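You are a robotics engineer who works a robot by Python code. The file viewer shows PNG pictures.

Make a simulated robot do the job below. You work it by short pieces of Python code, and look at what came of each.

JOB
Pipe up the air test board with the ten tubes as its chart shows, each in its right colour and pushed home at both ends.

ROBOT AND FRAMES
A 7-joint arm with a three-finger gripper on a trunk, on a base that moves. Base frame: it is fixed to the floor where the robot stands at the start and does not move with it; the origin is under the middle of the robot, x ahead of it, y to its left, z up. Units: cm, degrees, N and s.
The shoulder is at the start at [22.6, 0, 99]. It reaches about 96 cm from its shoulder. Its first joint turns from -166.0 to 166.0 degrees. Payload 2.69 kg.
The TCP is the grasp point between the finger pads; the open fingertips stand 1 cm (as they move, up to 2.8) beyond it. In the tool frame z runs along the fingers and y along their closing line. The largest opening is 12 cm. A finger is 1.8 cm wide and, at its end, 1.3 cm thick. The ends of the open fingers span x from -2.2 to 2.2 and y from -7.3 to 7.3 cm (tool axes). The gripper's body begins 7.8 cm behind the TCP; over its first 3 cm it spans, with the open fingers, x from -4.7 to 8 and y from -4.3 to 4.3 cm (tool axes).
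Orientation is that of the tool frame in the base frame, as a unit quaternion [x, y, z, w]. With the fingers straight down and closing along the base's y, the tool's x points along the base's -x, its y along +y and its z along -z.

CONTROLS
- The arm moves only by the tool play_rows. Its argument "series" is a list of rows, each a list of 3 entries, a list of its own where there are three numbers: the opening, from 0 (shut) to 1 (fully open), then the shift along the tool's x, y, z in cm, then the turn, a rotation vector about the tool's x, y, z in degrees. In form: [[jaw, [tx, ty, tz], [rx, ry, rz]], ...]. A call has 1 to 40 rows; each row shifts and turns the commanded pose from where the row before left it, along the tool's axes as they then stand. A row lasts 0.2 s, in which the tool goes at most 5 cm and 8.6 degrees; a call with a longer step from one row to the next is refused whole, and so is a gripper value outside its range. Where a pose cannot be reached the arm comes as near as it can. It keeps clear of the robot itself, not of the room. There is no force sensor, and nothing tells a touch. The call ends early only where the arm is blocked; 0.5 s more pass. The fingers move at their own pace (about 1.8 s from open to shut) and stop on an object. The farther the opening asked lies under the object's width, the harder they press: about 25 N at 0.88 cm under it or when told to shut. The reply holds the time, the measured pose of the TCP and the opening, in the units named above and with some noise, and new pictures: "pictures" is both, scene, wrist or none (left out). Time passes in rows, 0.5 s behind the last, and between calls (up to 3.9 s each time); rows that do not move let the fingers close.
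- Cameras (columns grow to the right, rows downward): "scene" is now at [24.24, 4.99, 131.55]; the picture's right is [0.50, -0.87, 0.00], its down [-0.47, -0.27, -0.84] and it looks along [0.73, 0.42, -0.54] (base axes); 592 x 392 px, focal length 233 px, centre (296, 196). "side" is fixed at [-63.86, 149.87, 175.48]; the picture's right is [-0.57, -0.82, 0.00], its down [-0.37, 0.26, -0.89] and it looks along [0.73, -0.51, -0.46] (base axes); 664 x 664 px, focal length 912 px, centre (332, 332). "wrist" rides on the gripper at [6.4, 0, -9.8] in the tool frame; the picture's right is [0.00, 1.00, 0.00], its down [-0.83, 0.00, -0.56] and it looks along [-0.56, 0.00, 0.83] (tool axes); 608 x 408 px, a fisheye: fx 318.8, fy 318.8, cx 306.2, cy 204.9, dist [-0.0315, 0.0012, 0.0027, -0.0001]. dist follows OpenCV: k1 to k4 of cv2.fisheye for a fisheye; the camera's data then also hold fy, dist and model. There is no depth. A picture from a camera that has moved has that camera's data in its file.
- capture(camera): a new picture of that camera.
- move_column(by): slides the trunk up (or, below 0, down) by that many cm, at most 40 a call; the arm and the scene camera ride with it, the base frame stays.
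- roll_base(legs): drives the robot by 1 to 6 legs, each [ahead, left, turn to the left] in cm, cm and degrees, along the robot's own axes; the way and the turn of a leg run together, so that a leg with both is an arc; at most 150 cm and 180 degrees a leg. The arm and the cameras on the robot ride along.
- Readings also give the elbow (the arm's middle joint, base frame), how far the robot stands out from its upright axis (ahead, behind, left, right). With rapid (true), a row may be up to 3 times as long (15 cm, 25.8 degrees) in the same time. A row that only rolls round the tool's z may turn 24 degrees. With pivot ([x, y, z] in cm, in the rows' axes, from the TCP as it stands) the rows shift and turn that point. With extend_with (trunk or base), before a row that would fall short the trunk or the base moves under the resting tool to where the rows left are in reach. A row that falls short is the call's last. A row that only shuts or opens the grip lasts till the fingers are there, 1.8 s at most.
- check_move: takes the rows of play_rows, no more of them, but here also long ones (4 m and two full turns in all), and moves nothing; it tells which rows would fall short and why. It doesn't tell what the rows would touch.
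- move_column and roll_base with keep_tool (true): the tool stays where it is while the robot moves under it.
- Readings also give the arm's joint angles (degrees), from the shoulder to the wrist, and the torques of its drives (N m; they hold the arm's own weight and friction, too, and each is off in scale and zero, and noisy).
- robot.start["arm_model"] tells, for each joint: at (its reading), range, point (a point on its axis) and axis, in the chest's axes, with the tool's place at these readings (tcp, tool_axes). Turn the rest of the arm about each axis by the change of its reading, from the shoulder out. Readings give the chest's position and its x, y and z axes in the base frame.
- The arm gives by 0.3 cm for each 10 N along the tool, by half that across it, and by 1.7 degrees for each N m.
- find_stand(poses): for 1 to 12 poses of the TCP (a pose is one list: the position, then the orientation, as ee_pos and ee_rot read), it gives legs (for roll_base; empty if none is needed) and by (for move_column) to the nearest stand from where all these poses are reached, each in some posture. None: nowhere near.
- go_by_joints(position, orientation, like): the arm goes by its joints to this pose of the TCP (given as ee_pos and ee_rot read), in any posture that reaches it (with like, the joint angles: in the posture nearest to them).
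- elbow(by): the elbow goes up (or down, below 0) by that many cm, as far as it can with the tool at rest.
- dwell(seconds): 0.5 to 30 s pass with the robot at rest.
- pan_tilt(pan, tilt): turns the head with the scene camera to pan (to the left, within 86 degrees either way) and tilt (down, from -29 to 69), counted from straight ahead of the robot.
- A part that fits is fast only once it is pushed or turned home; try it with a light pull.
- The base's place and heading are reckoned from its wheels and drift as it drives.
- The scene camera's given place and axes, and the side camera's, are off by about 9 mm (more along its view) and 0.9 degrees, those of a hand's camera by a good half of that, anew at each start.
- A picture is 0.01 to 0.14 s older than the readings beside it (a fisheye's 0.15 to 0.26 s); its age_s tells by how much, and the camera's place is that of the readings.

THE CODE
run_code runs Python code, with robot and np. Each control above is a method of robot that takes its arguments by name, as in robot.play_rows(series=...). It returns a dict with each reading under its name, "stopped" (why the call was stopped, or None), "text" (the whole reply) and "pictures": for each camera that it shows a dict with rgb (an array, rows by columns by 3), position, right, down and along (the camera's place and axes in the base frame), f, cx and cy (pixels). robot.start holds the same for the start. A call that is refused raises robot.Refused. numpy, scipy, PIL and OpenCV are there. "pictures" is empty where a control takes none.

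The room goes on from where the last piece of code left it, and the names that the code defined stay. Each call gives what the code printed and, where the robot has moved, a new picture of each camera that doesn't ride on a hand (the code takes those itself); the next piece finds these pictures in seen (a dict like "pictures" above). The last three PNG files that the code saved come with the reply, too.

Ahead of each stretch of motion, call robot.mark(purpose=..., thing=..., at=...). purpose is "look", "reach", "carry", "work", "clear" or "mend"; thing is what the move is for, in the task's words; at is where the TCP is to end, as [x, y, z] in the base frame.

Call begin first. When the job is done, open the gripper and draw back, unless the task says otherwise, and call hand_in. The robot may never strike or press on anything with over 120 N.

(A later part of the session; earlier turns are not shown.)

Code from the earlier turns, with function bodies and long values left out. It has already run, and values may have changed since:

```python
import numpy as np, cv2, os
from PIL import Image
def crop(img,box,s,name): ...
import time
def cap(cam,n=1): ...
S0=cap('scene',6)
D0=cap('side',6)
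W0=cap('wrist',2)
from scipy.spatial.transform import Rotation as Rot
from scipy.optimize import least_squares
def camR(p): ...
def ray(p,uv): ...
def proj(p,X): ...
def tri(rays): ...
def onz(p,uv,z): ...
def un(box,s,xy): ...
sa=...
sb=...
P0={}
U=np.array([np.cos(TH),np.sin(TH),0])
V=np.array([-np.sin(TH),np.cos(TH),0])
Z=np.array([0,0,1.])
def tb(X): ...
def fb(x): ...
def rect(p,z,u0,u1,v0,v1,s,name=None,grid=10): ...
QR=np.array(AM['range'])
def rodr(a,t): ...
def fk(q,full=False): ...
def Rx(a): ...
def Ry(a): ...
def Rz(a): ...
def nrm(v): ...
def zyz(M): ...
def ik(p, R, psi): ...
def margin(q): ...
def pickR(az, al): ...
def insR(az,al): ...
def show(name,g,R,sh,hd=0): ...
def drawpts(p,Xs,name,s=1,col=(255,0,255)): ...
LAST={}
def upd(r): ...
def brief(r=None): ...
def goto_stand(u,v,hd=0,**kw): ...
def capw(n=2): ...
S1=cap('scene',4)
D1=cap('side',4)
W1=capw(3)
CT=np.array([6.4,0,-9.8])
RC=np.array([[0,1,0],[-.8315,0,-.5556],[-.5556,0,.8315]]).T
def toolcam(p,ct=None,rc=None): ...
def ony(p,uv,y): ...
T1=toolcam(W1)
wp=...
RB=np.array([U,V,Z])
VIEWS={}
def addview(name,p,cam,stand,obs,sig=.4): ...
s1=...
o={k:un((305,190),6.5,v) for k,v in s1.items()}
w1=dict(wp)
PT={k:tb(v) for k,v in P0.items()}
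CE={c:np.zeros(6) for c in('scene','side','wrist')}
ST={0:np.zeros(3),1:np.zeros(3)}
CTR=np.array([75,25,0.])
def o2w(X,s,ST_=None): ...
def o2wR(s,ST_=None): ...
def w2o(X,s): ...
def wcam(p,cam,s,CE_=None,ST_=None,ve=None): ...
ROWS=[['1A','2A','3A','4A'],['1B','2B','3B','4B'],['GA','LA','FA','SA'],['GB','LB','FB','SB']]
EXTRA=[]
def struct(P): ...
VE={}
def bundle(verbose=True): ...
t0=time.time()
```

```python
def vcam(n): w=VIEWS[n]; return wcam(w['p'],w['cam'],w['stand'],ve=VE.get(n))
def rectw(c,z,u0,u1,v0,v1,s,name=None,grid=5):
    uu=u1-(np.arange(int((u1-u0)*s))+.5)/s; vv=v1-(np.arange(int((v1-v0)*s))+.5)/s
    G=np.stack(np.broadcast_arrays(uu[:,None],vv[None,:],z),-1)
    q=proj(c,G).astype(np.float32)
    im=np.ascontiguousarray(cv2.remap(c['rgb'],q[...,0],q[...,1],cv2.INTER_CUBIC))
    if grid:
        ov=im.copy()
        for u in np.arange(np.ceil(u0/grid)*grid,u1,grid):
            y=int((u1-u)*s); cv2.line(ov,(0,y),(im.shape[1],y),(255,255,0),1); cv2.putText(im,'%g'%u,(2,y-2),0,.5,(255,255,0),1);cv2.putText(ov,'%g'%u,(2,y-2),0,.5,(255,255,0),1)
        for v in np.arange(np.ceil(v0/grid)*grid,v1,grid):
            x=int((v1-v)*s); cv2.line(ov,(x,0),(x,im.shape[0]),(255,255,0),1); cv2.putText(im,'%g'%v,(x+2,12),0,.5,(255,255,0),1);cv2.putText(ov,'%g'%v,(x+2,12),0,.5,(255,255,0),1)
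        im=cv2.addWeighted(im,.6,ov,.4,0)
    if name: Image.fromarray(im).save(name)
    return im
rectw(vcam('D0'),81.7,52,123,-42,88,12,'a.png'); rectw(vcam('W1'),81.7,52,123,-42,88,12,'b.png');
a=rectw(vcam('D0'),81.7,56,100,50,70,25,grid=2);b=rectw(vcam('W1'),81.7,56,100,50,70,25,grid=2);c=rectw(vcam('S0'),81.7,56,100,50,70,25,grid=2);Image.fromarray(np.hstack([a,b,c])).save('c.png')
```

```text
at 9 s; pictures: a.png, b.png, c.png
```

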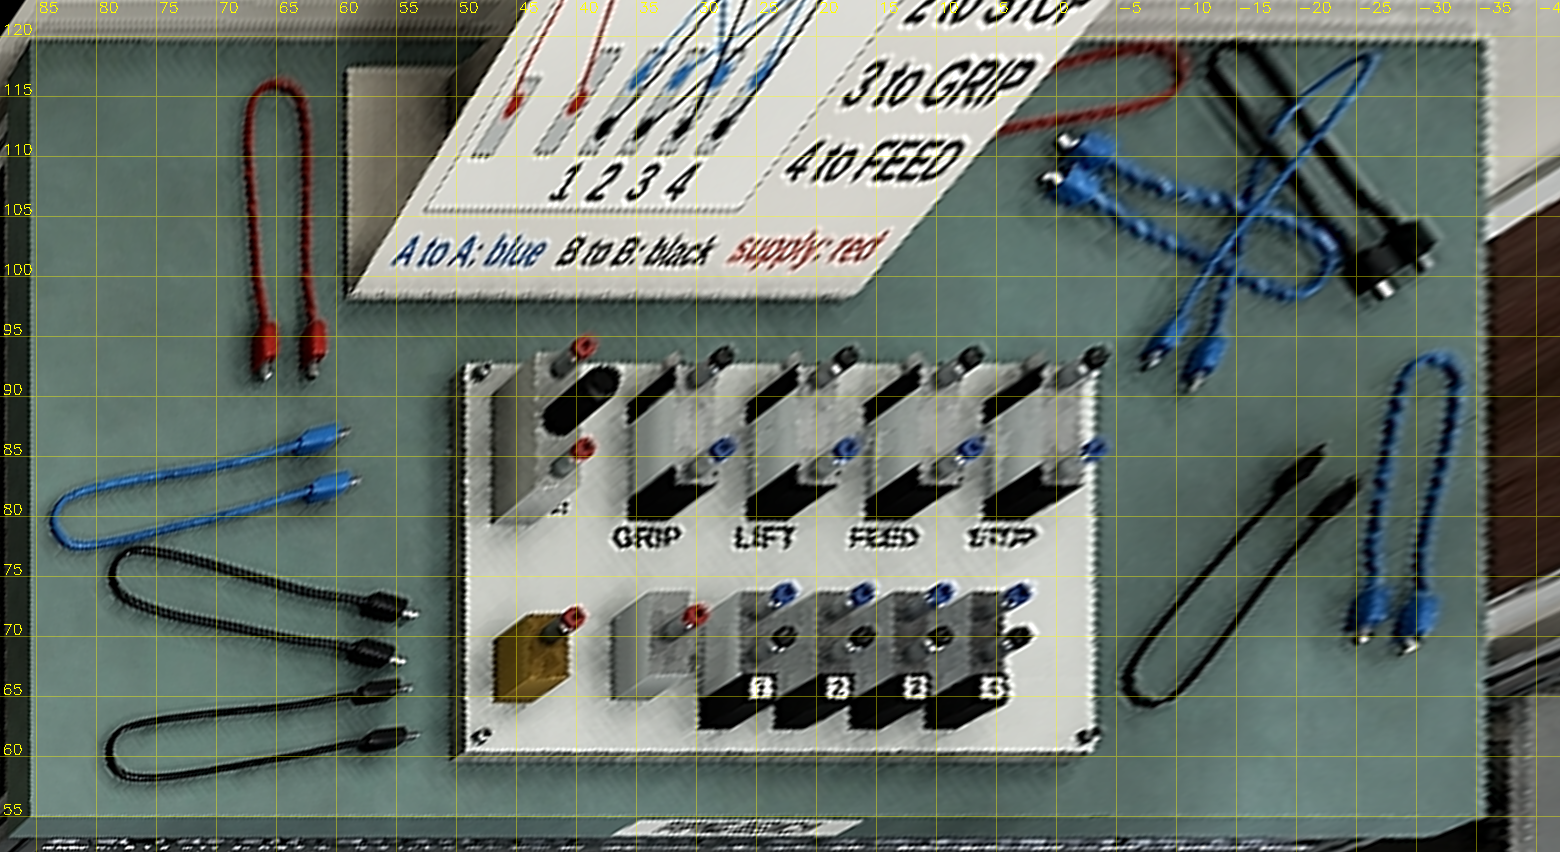

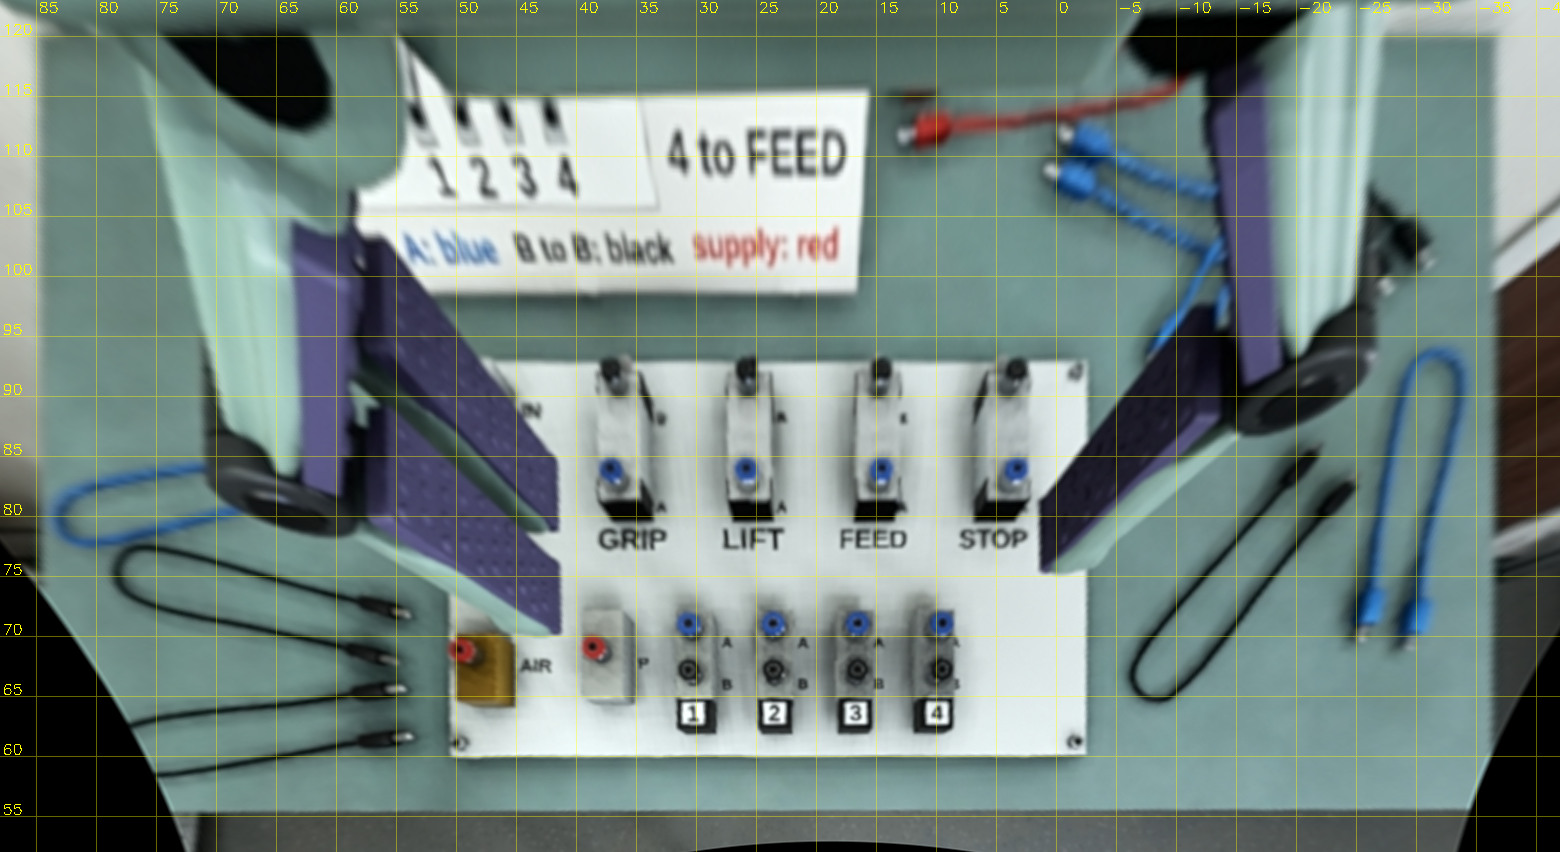

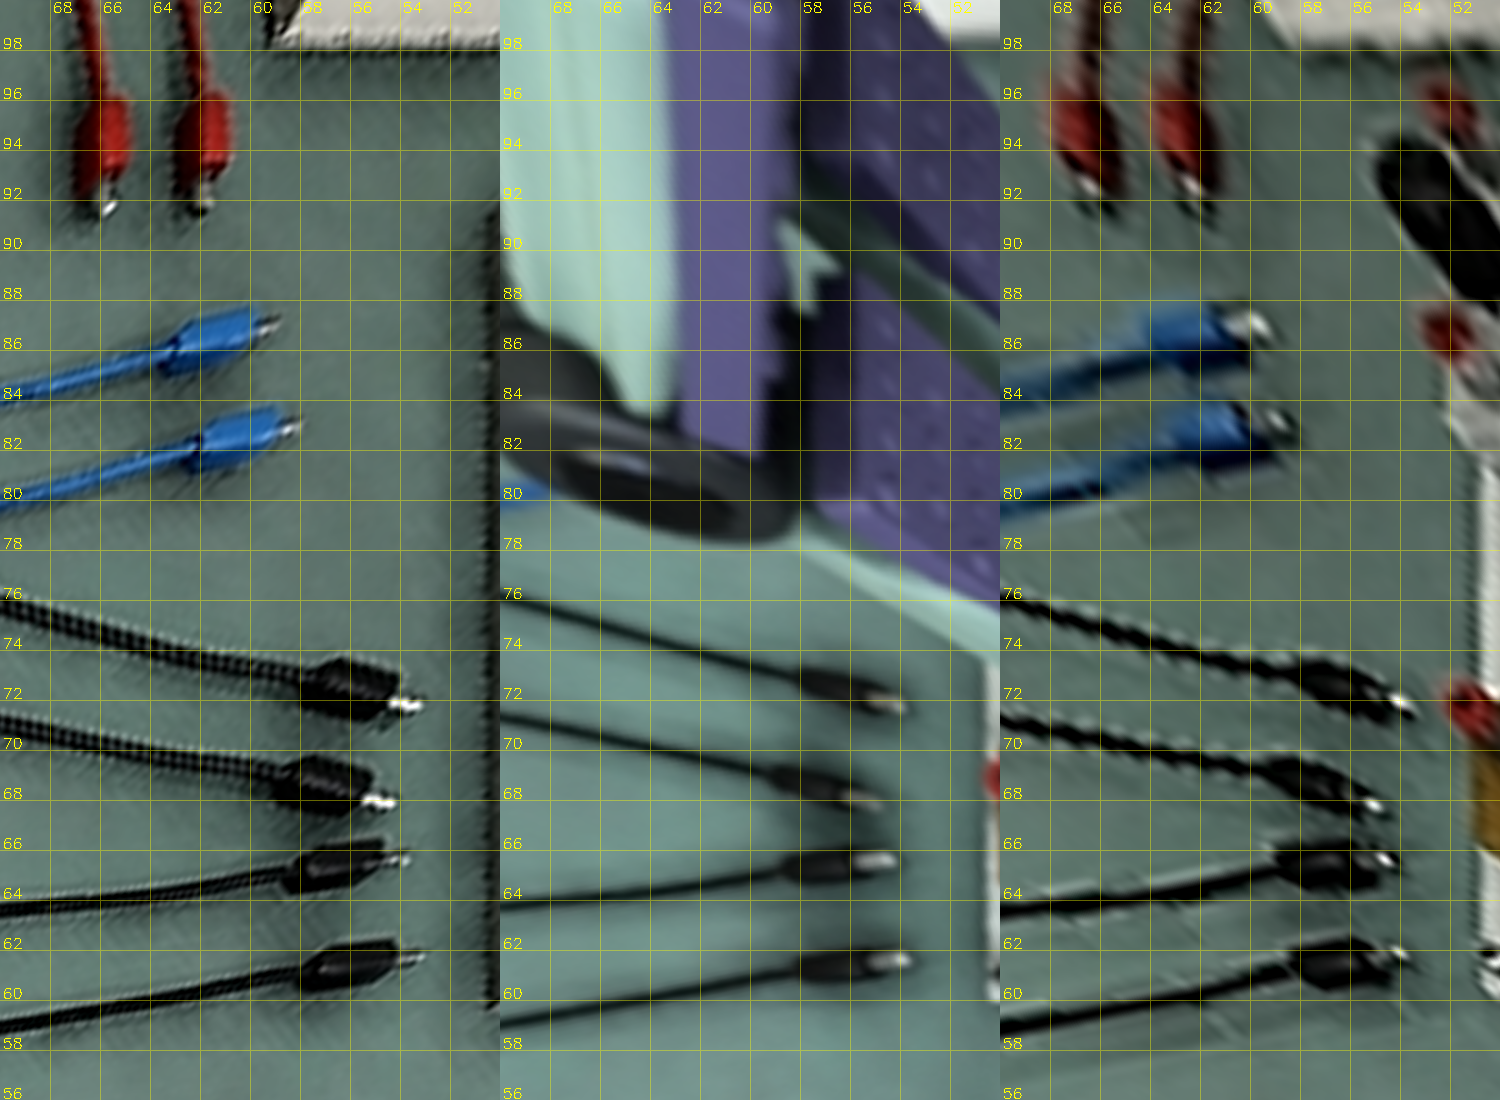

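```python
def eepose(r=None,s=None):
    r=r or LAST; s=max(ST) if s is None else s
    return o2w(r['ee_pos'],s),o2wR(s)@Rot.from_quat(r['ee_rot']).as_matrix()
pe,Re=eepose()
cD=wcam(D1,'side',0); cS=vcam('S1')
def intool(c,p,R):
    q=dict(c); Rc=R.T@camR(c); q.update(position=R.T@(c['position']-p),right=Rc[:,0],down=Rc[:,1],along=Rc[:,2]); return q
tD=intool(cD,pe,Re); tS=intool(cS,pe,Re); print(tD['position'],tS['position'])
for nm,a,b in [('scr1',(298,599),(597,569)),('scr2',(397,620),(722,628)),('scr3',(290,711),(511,706)),('scr4',(388,737),(617,774)),('tip-x',(212,1040),(232,995)),('tip+x',(332,1080),(325,1095)),('single',(460,932),(665,1007))]:
    print(nm,*tri([ray(tD,un((400,90),6,a)),ray(tS,un((400,0),5,b))]))
for xy in [(283,575),(272,725),(425,592),(410,765)]: print(xy,ony(tD,un((400,90),6,xy),4.3))
def onx(p,uv,x):
    o,d=ray(p,uv); return o+d*(x-o[0])/d[0]
for xy in [(262,572),(253,672)]: print('panel',xy,onx(tD,un((400,90),6,xy),-4.7))
# overlay box
def overlay(c,segs,box,s,name,col=(255,0,255)):
    im=np.array(Image.fromarray(c['rgb']).crop(box).resize((int((box[2]-box[0])*s),int((box[3]-box[1])*s)),Image.LANCZOS))
    for sg in segs:
        q=(proj(c,np.array(sg,float))+.5-box[:2])*s
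        if len(q)==1: cv2.circle(im,tuple(np.round(q[0]).astype(int).tolist()),2,col,-1)
        else: cv2.polylines(im,[np.round(q*8).astype(np.int32)],False,col,1,cv2.LINE_AA,3)
    if name: Image.fromarray(im).save(name)
    return im
def boxsegs(lo,hi):
    S=[]
    for a in range(3):
        b,c=[i for i in range(3) if i!=a]
        for vb in(lo[b],hi[b]):
            for vc in(lo[c],hi[c]):
                X=np.zeros((6,3));X[:,a]=np.linspace(lo[a],hi[a],6);X[:,b]=vb;X[:,c]=vc;S.append(X)
    return S
sg=boxsegs([-3.5,-4.3,-13.8],[3.5,4.3,-7.8])+boxsegs([-2.2,6,-3],[2.2,7.3,1])+boxsegs([-.9,-7.3,-3],[.9,-6,1])
overlay(tD,sg,(400,90,540,290),6,'a.png'); overlay(tS,sg,(400,0,592,260),5,'b.png')
for nm,a,b in [('sol1',(1040,565),(548,543)),('sol4',(1307,368),(1024,617)),('knob',(287,490),(450,138)),('Ptop',(878,654),(437,503)),('AIRtop',(720,781),(215,470))]:
    print(nm,*tri([ray(vcam('D0'),un((240,280),5.5,a)),ray(vcam('S0'),un((130,170),7,b))]))
```

```text
[ 76.34 143.73 -64.13] [ 23.81  32.4  -22.59]
scr1 [ -2.07   4.17 -12.12] [0. 0.]
scr2 [  1.28   4.09 -12.1 ] [0.01 0.01]
scr3 [-2.12  4.13 -8.54] [0.01 0.01]
scr4 [ 1.22  4.02 -8.43] [0.02 0.02]
tip-x [-2.35  7.24  1.35] [0.05 0.05]
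tip+x [1.41 6.28 2.03] [0.05 0.05]
single [-1.25 -6.38  1.73] [0.03 0.03]
(283, 575) [ -2.57   4.3  -12.8 ]
(272, 725) [-2.62  4.3  -8.04]
(425, 592) [  2.26   4.3  -13.23]
(410, 765) [ 2.19  4.3  -7.81]
panel (262, 572) [ -4.7    1.84 -11.85]
panel (253, 672) [-4.7   2.02 -8.68]
sol1 [62.88 29.57 84.93] [0.06 0.06]
sol4 [62.85 10.77 85.02] [0.04 0.04]
knob [84.03 46.01 88.11] [0.1 0.1]
Ptop [65.29 36.15 83.48] [0.08 0.08]
AIRtop [64.99 46.16 83.52] [0.04 0.04]
at 9 s; pictures: a.png, b.png
```

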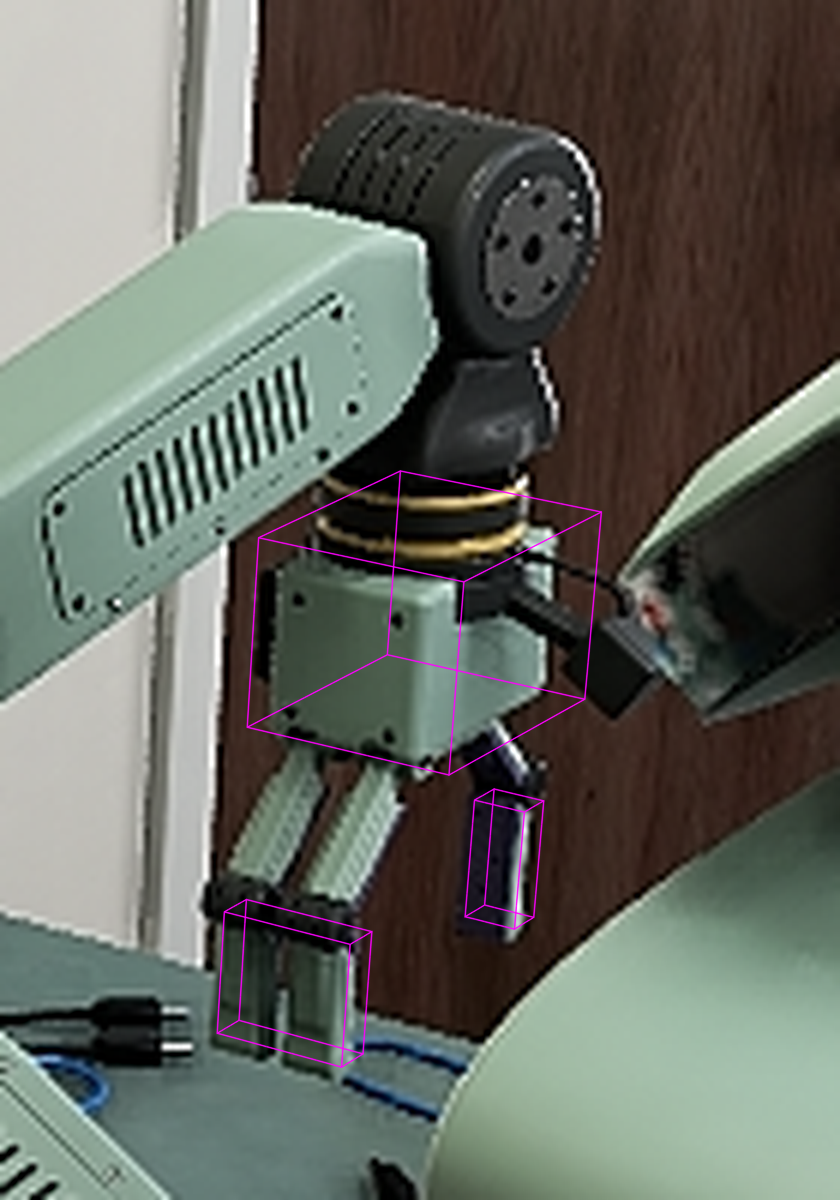

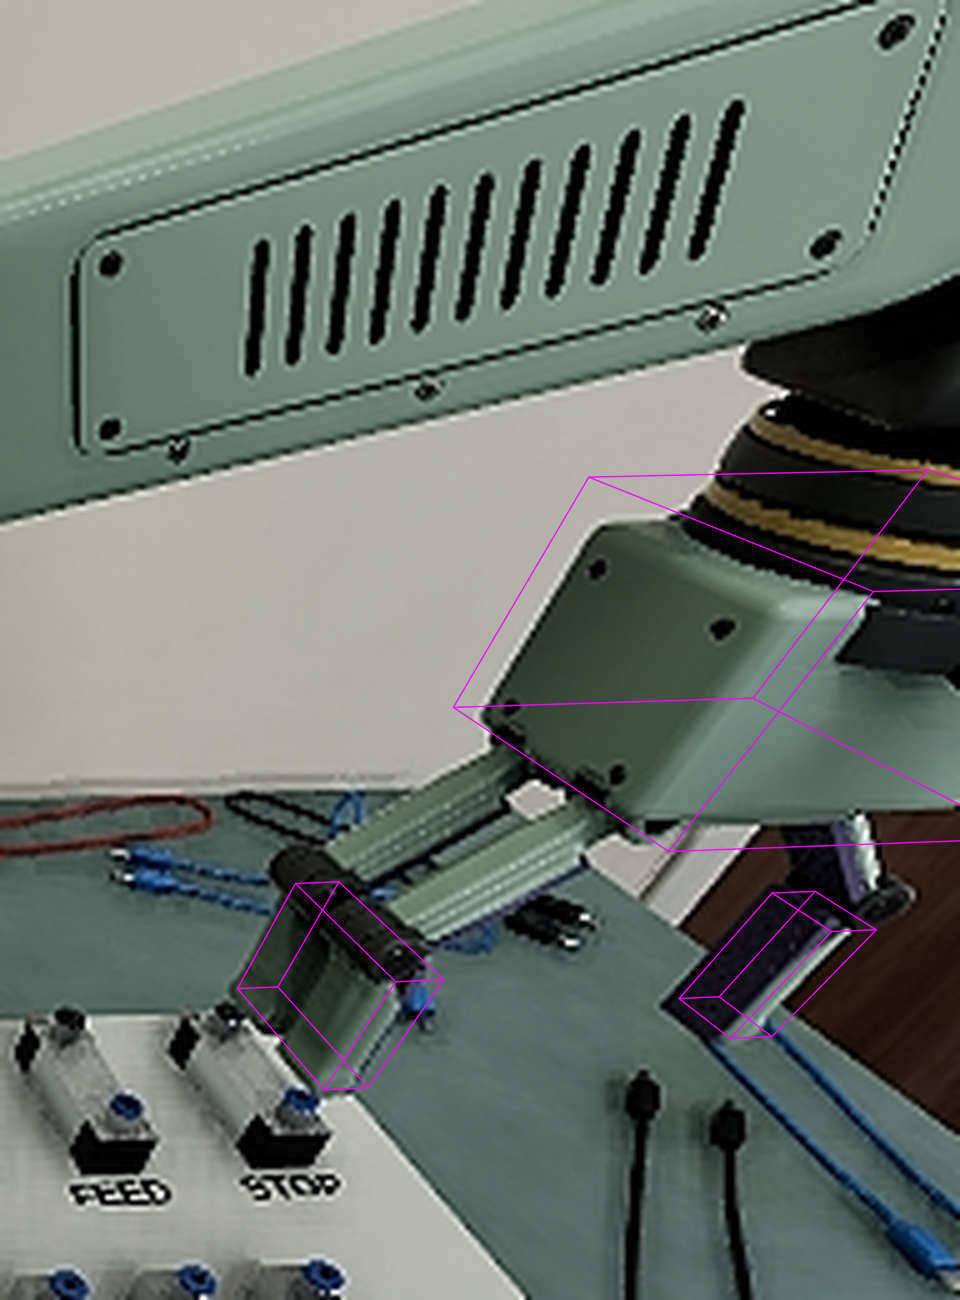

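```python
from scipy.interpolate import PchipInterpolator, CubicSpline
from scipy.spatial.transform import Slerp
ZT=81.1
PORTS=[k for k in sa if k in('AIR','P','IN','OUT') or len(k)==2]
PLUGGED=set()
def grid_box(lo,hi,st=.8):
    g=[np.linspace(l,h,max(2,int(np.ceil((h-l)/st))+1)) for l,h in zip(lo,hi)]
    G=np.stack(np.meshgrid(*g,indexing='ij'),-1).reshape(-1,3)
    m=np.any((G==np.array(lo))|(G==np.array(hi)),1); return G[m]
def cyl_pts(r,z0,z1):
    return np.array([[r*np.cos(t),r*np.sin(t),z] for z in np.linspace(z0,z1,6) for t in np.linspace(0,6.28,24)])
HB={'box':grid_box([-2.7,-4.3,-13.2],[2.7,4.3,-7.8]),'panel':grid_box([-4.7,-2.3,-12.3],[-2.7,2.3,-8.2],.5),'cam':grid_box([2.7,-1.8,-13],[8.3,1.8,-8]),'flange':cyl_pts(3.9,-20,-13.2)}
TIPZ=2.8
def handpts(op):
    h=op/2; d=dict(HB)
    d['pair']=grid_box([-2.2,h,-2.5],[2.2,h+1.3,TIPZ],.45); d['single']=grid_box([-.9,-h-1.3,-2.5],[.9,-h,TIPZ],.45)
    L=[]
    for t in np.linspace(0,1,7):
        y0=(1-t)*h+t*2.0; z=-2.5-5.3*t
        for y in(y0,y0+1.8):
            L+=[[x,y,z] for x in(-2.3,-1,0,1,2.3)]+[[x,-y,z] for x in(-1,0,1)]
    d['links']=np.array(L); return d
def sd_box(X,lo,hi):
    c=(np.array(lo)+hi)/2;h=(np.array(hi)-lo)/2;q=np.abs(X-c)-h
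    return np.linalg.norm(np.maximum(q,0),axis=-1)+np.minimum(q.max(-1),0)
def sd_cyl(X,c,r,z0,z1):
    q=np.stack([np.linalg.norm(X[:,:2]-c[:2],axis=1)-r,np.abs(X[:,2]-(z0+z1)/2)-(z1-z0)/2],-1)
    return np.linalg.norm(np.maximum(q,0),axis=-1)+np.minimum(q.max(-1),0)
def obst(X):
    dz=PT['1A'][2]-86.28; D={}
    D['table']=sd_box(X,[55.3,-37.5,0],[120.5,85,ZT]); D['wall']=121.5-X[:,0]
    D['board']=sd_box(X,[59.8,-2.3,70],[92.2,50,82.25+dz])
    a=np.arctan2(26.3,14.8); Y=X-[98.6,0,81.4+dz]; Y=np.stack([Y[:,0]*np.cos(a)+Y[:,2]*np.sin(a),Y[:,1],-Y[:,0]*np.sin(a)+Y[:,2]*np.cos(a)],-1)
    D['chart']=np.minimum(sd_box(Y,[0,16.5,-.6],[30.3,58.9,.1]),sd_box(X,[98.6,16.5,70],[118,58.9,ZT+.6]))
    D['knob']=sd_cyl(X,np.array([84,46.1]),1.3,80,88.2+dz)
    for k in PORTS:
        D[k]=sd_cyl(X,PT[k],.85,80,PT[k][2])
        if k in PLUGGED: D[k+'plug']=sd_cyl(X,PT[k],.7,80,PT[k][2]+3.2)
    for k in '1234': v=PT[k+'A'][1]; D['valve'+k]=sd_box(X,[61.4,v-1.3,70],[71.2,v+1.3,85.1+dz])
    for k in 'GLFS': v=PT[k+'A'][1]; D['cyl'+k]=sd_box(X,[79,v-1.6,70],[90,v+1.6,85.4+dz])
    D['reg']=sd_box(X,[78.5,44.5,70],[89.5,47.8,85.5+dz]); D['blk']=np.minimum(sd_box(X,[64,44.3,70],[70.5,48,84.8+dz]),sd_box(X,[64,34.7,70],[71,38.2,84.8+dz]))
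    return D
def clear(p,R,op=1.3,skip=(),n=3):
    H=handpts(op); H['wrist']=np.array([[0,0,-23.54]])
    nm=sum([[k]*len(v) for k,v in H.items()],[]); X=np.vstack(list(H.values()))@R.T+p
    out=[]
    for k,d in obst(X).items():
        if k in skip: continue
        d=d.copy(); d[-1]-=6.3; i=np.argmin(d); out.append((round(float(d[i]),2),nm[i],k))
    return sorted(out)[:n]
def chest(r=None):
    r=r or LAST; s=max(ST); Rc=o2wR(s)@np.array(r['chest axes']).T; return o2w(r['chest position'],s)+Rc@[10,0,0],Rc
def curpsi(q):
    p,R,pts,ax=fk(q,True); W=pts[5]-pts[1]; E=pts[3]-pts[1]; w=nrm(W); up=nrm(Z-w*(w@Z)); return np.degrees(np.arctan2(E@np.cross(up,w),E@up))
def armclear(sh,Rc,E,W):
    E=sh+Rc@E;W=sh+Rc@W; X=np.array([sh+(E-sh)*t for t in np.linspace(.2,1,8)]+[E+(W-E)*t for t in np.linspace(0,.85,9)])
    return min((round(float(d.min()-6),1),k) for k,d in obst(X).items())
def track(poses,q=None,sh=None,Rc=None,verbose=True):
    q=np.array(LAST['joint angles']) if q is None else np.array(q,float)
    if sh is None: sh,Rc=chest()
    psi=curpsi(q); out=[]
    for p,R in poses:
        best=None
        for ps in psi+np.arange(-14,14.1,2):
            for qq,E,W in ik(Rc.T@(p-sh),Rc.T@R,ps):
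                m=np.minimum(qq-QR[:,0],QR[:,1]-qq)
                c=((qq-q)**2).sum()+(np.maximum(10-m,0)**2).sum()*2+(np.maximum(-m,0)).sum()*500
                if best is None or c<best[0]: best=(c,qq,ps,E,W)
        if best is None: out.append(None); continue
        _,qq,psi,E,W=best; out.append((qq,psi,margin(qq),np.abs(qq-q).max(),armclear(sh,Rc,E,W))); q=qq
    if verbose:
        if any(o is None for o in out): print('  out of reach at',[i for i,o in enumerate(out) if o is None])
        ok=[o for o in out if o]; print('  end q',np.round(ok[-1][0]),'psi %.0f'%ok[-1][1],'min margin %.1f'%min(o[2] for o in ok),'max step %.0f'%max(o[3] for o in ok),'arm',min(o[4] for o in ok))
    return out
def mkpath(start,wps,vmax=4.2,wmax=7.5,acc=3,vend=None):
    # smooth path through waypoints [(p,R),...] -> one pose per row
    P=np.array([start[0]]+[w[0] for w in wps],float); Rs=[start[1]]+[w[1] for w in wps]
    rv=[Rot.from_matrix(Rs[i].T@Rs[i+1]).as_rotvec() for i in range(len(wps))]
    d=np.array([max(np.linalg.norm(P[i+1]-P[i])/vmax,np.degrees(np.linalg.norm(rv[i]))/wmax,1e-3) for i in range(len(wps))])
    k=np.r_[0,np.cumsum(d)]; s=np.linspace(0,k[-1],600)
    Ps=PchipInterpolator(k,P)(s) if len(wps)>1 else P[0]+np.outer(s/k[-1],P[1]-P[0])
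    Q=Rot.from_matrix(np.array(Rs)).as_quat()
    for i in range(1,len(Q)):
        if Q[i]@Q[i-1]<0: Q[i]*=-1
    Qs=Rot.from_quat(PchipInterpolator(k,Q)(s)) if len(wps)>1 else Slerp(k,Rot.from_quat(Q))(s)
    ds=np.maximum(np.linalg.norm(np.diff(Ps,axis=0),axis=1)/vmax,np.degrees((Qs[:-1].inv()*Qs[1:]).magnitude())/wmax)+1e-9
    L=np.r_[0,np.cumsum(ds)]; mid=(L[1:]+L[:-1])/2
    v=np.minimum(1,np.minimum(np.sqrt(2*mid/acc),np.sqrt(2*(L[-1]-mid)/(vend or acc))))
    T=np.r_[0,np.cumsum(ds/v)]; n=max(1,int(np.ceil(T[-1]))); idx=np.interp(np.linspace(0,T[-1],n+1)[1:],T,np.arange(600))
    sl=Slerp(np.arange(600),Qs)(idx).as_matrix()
    return [(np.array([np.interp(i,np.arange(600),Ps[:,j]) for j in range(3)]),R) for i,R in zip(idx,sl)]
def torows(start,poses,jaw):
    rows=[];p0,R0=start
    for i,(p,R) in enumerate(poses):
        j=jaw[i] if hasattr(jaw,'__len__') else jaw
        rows.append([round(float(j),4),[round(float(x),4) for x in R0.T@(p-p0)],[round(float(x),4) for x in np.degrees(Rot.from_matrix(R0.T@R).as_rotvec())]]); p0,R0=p,R
    return rows
def vet(start,poses,jaw,op=1.3,skip=(),q=None):
    print('rows',len(poses),'hand',min((clear(p,R,op,skip)[0],i) for i,(p,R) in enumerate(poses)))
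    track(poses,q)
    if len(poses)<=40: print('  check:',robot.check_move(series=torows(start,poses,jaw))['text'])
CMD=eepose()
G1=np.array([94.5,66.3,ZT+.65]); Rg=pickR(180,9)
pre=(G1-Rg[:,2]*(2.4+8),Rg)
R_mid=Rz(80)@CMD[1]
path=mkpath(CMD,[(np.array([78,47,106.]),R_mid),(pre[0]+[0,0,5],Rg),pre])
vet(CMD,path,.25,3); print(chest())
```

```text
rows 28 hand ((6.04, 'cam', 'chart'), 27)
  end q [-36. 106. 100.  52.  70. 101. -14.] psi 74 min margin 6.4 max step 6 arm (15.6, 'chart')
  check: every row is in reach
(array([ 34.17,  53.72, 103.53]), array([[ 1.  , -0.02, -0.  ],
       [ 0.02,  1.  , -0.  ],
       [ 0.  ,  0.  ,  1.  ]]))
at 9 s; pictures: scene, side
```

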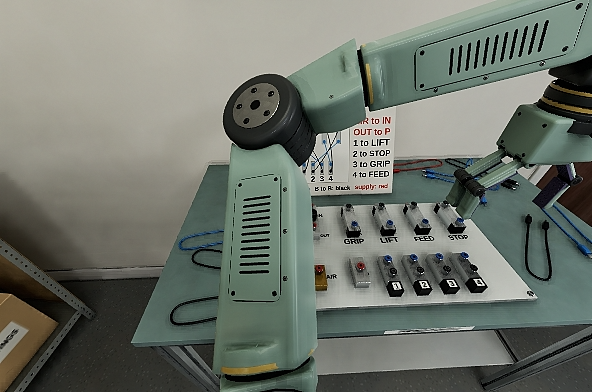

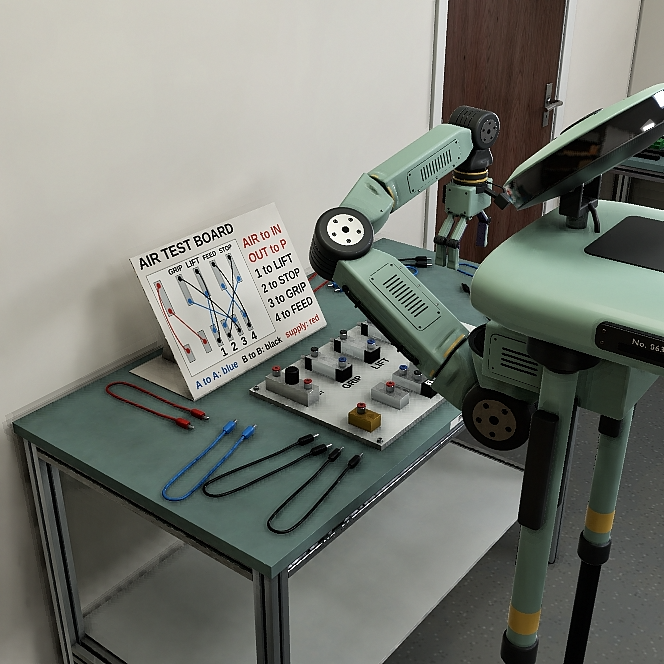

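```python
JAW=1.0
def play(poses,jaw=None,pics='none',quiet=False,**kw):
    global CMD,JAW
    jaw=JAW if jaw is None else jaw
    rows=torows(CMD,poses,jaw)
    for i in range(0,len(rows),40):
        r=upd(robot.play_rows(series=rows[i:i+40],pictures=pics,**kw))
        if r.get('stopped') or 'short' in r['text']: print(r['text']); CMD=eepose(); JAW=rows[-1][0]; return r
    CMD=poses[-1]; JAW=rows[-1][0]
    if not quiet: status()
    return r
def status():
    p,R=eepose(); print('t',LAST['t'],'tcp',p,'err',p-CMD[0],'rot err',np.degrees(Rot.from_matrix(CMD[1].T@R).as_rotvec()),'open',LAST['opening'],'q',LAST['joint angles'],'psi %.0f'%curpsi(np.array(LAST['joint angles'])),'cz',LAST['chest position'][2],'tq',LAST['joint torques'])
def mark(purpose,thing,at): robot.mark(purpose=purpose,thing=thing,at=[round(float(x),1) for x in w2o(at,max(ST))])
mark('reach','red tube, first end',G1+[0,0,2.4])
play(path,.25)
W2=capw(3); S2=cap('scene',3); D2=cap('side',3)
crop(W2['rgb'],(0,0,608,408),2.5,'a.png');crop(W2['rgb'],(230,130,400,300),7,'b.png');crop(D2['rgb'],(90,230,290,450),5,'c.png')
```

```text
t 15.5 tcp [96.19 66.29 91.86] err [ 0.07 -0.01 -0.16] rot err [-0.07 -0.07 -0.01] open 2.99 q [-35.7, 105.8, 100.2, 51.9, 69.0, 100.7, -14.3] psi 74 cz 103.57 tq [-1.3, 23.18, -8.42, -1.62, -0.08, 0.14, -0.17]
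at 15 s; pictures: scene, side, a.png, b.png, c.png
```

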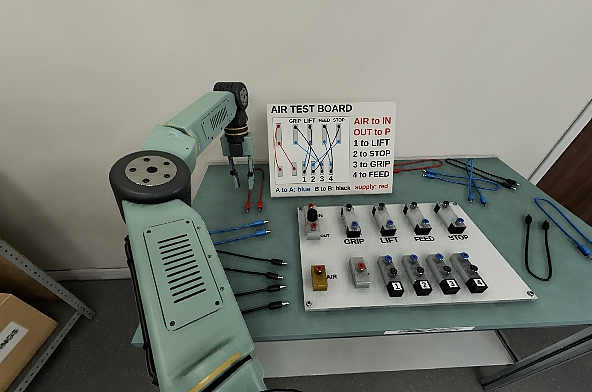

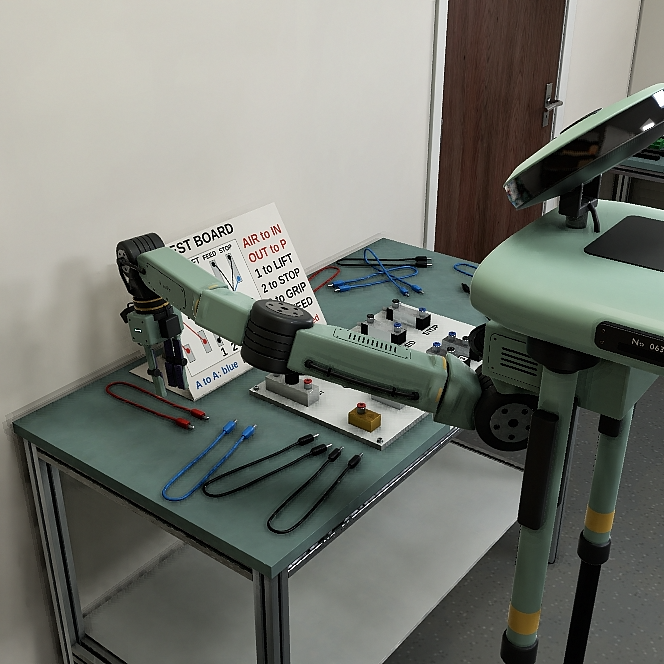

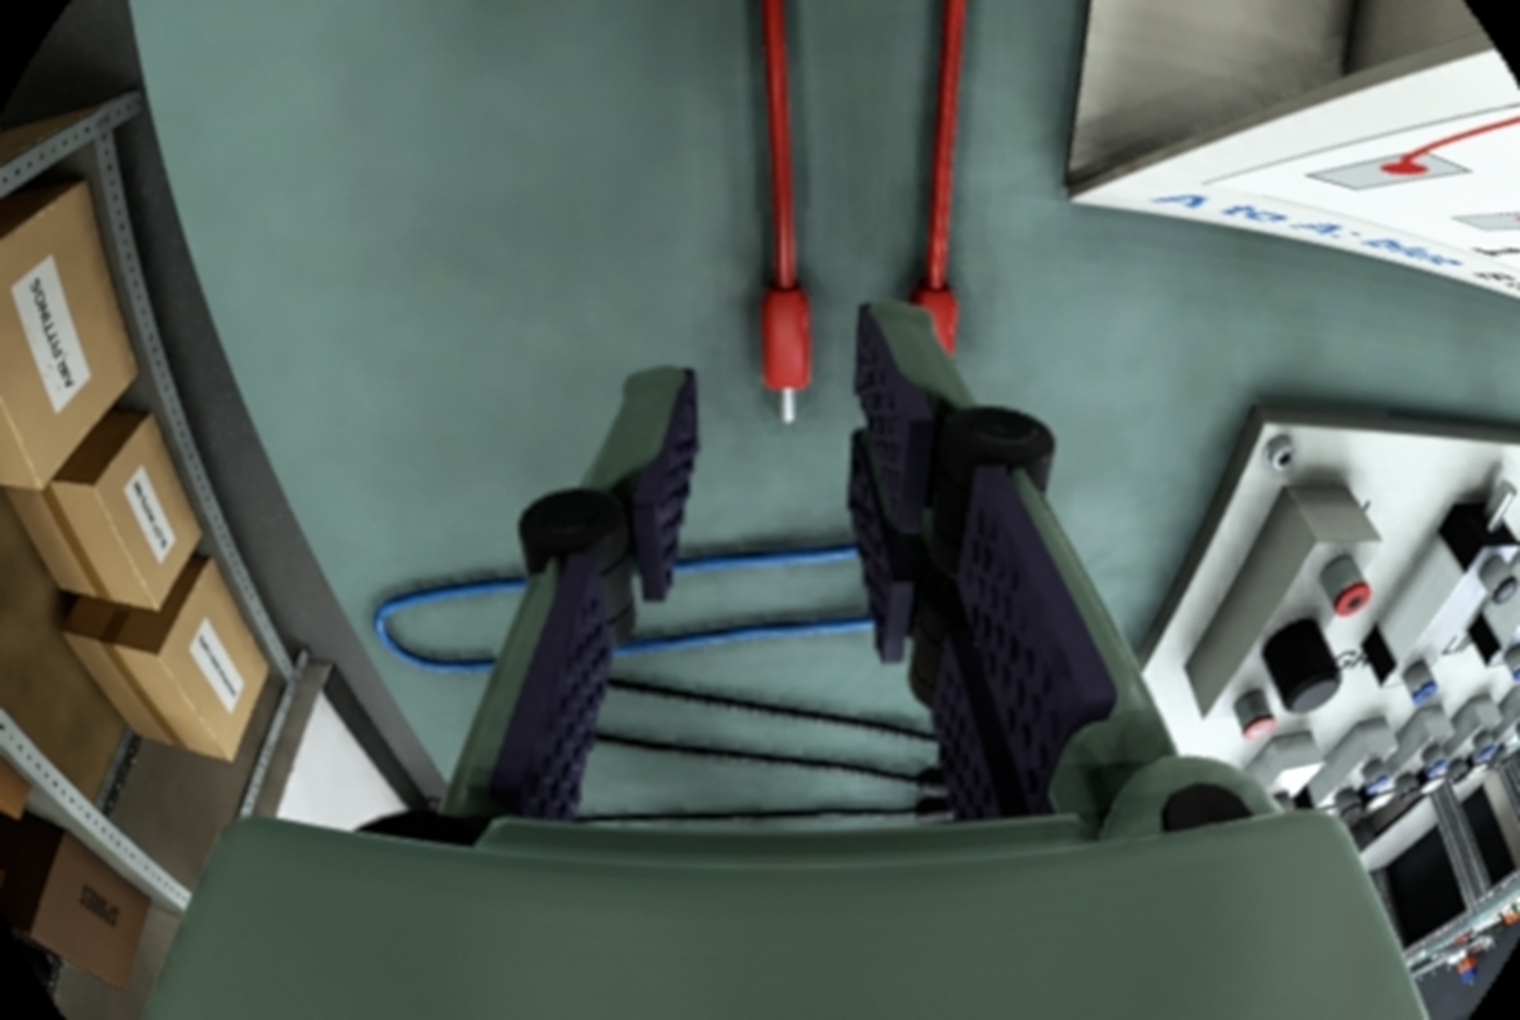

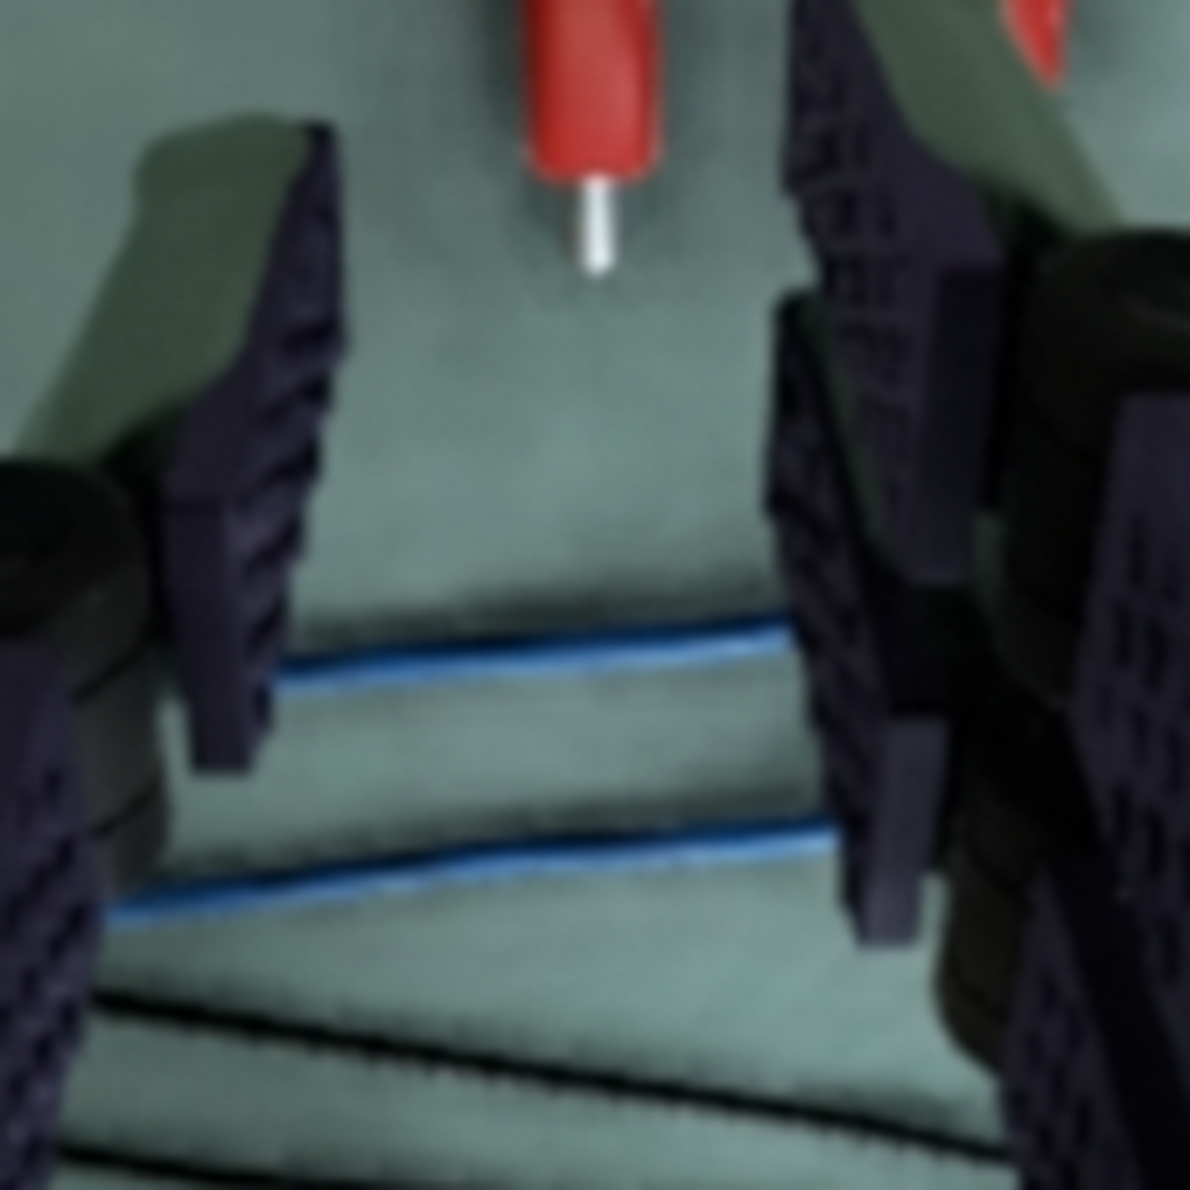

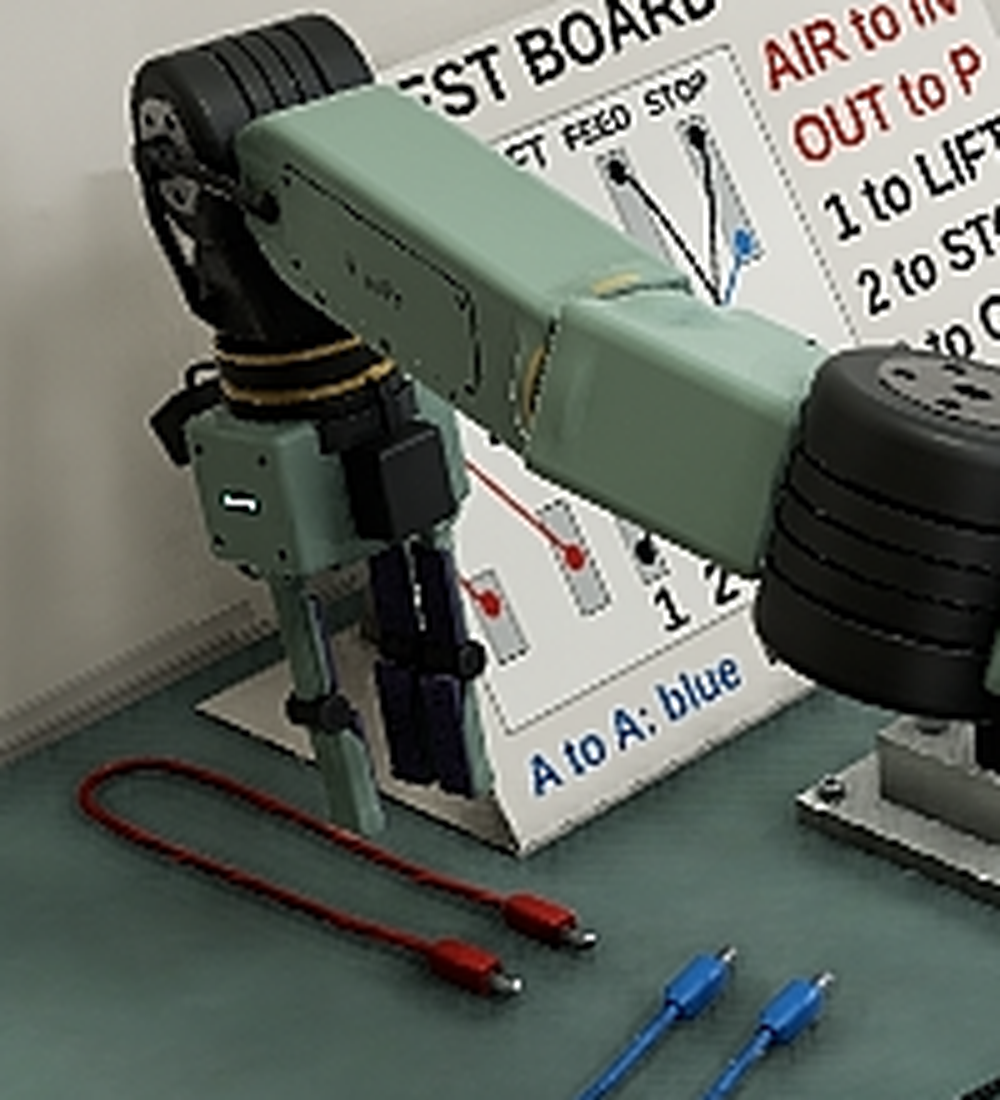

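```python
crop(W2['rgb'],(470,150,608,340),7,'a.png');crop(W2['rgb'],(270,100,390,240),9,'b.png'); crop(S2['rgb'],(200,130,400,320),6,'c.png')
```

```text
at 15 s; pictures: a.png, b.png, c.png
```

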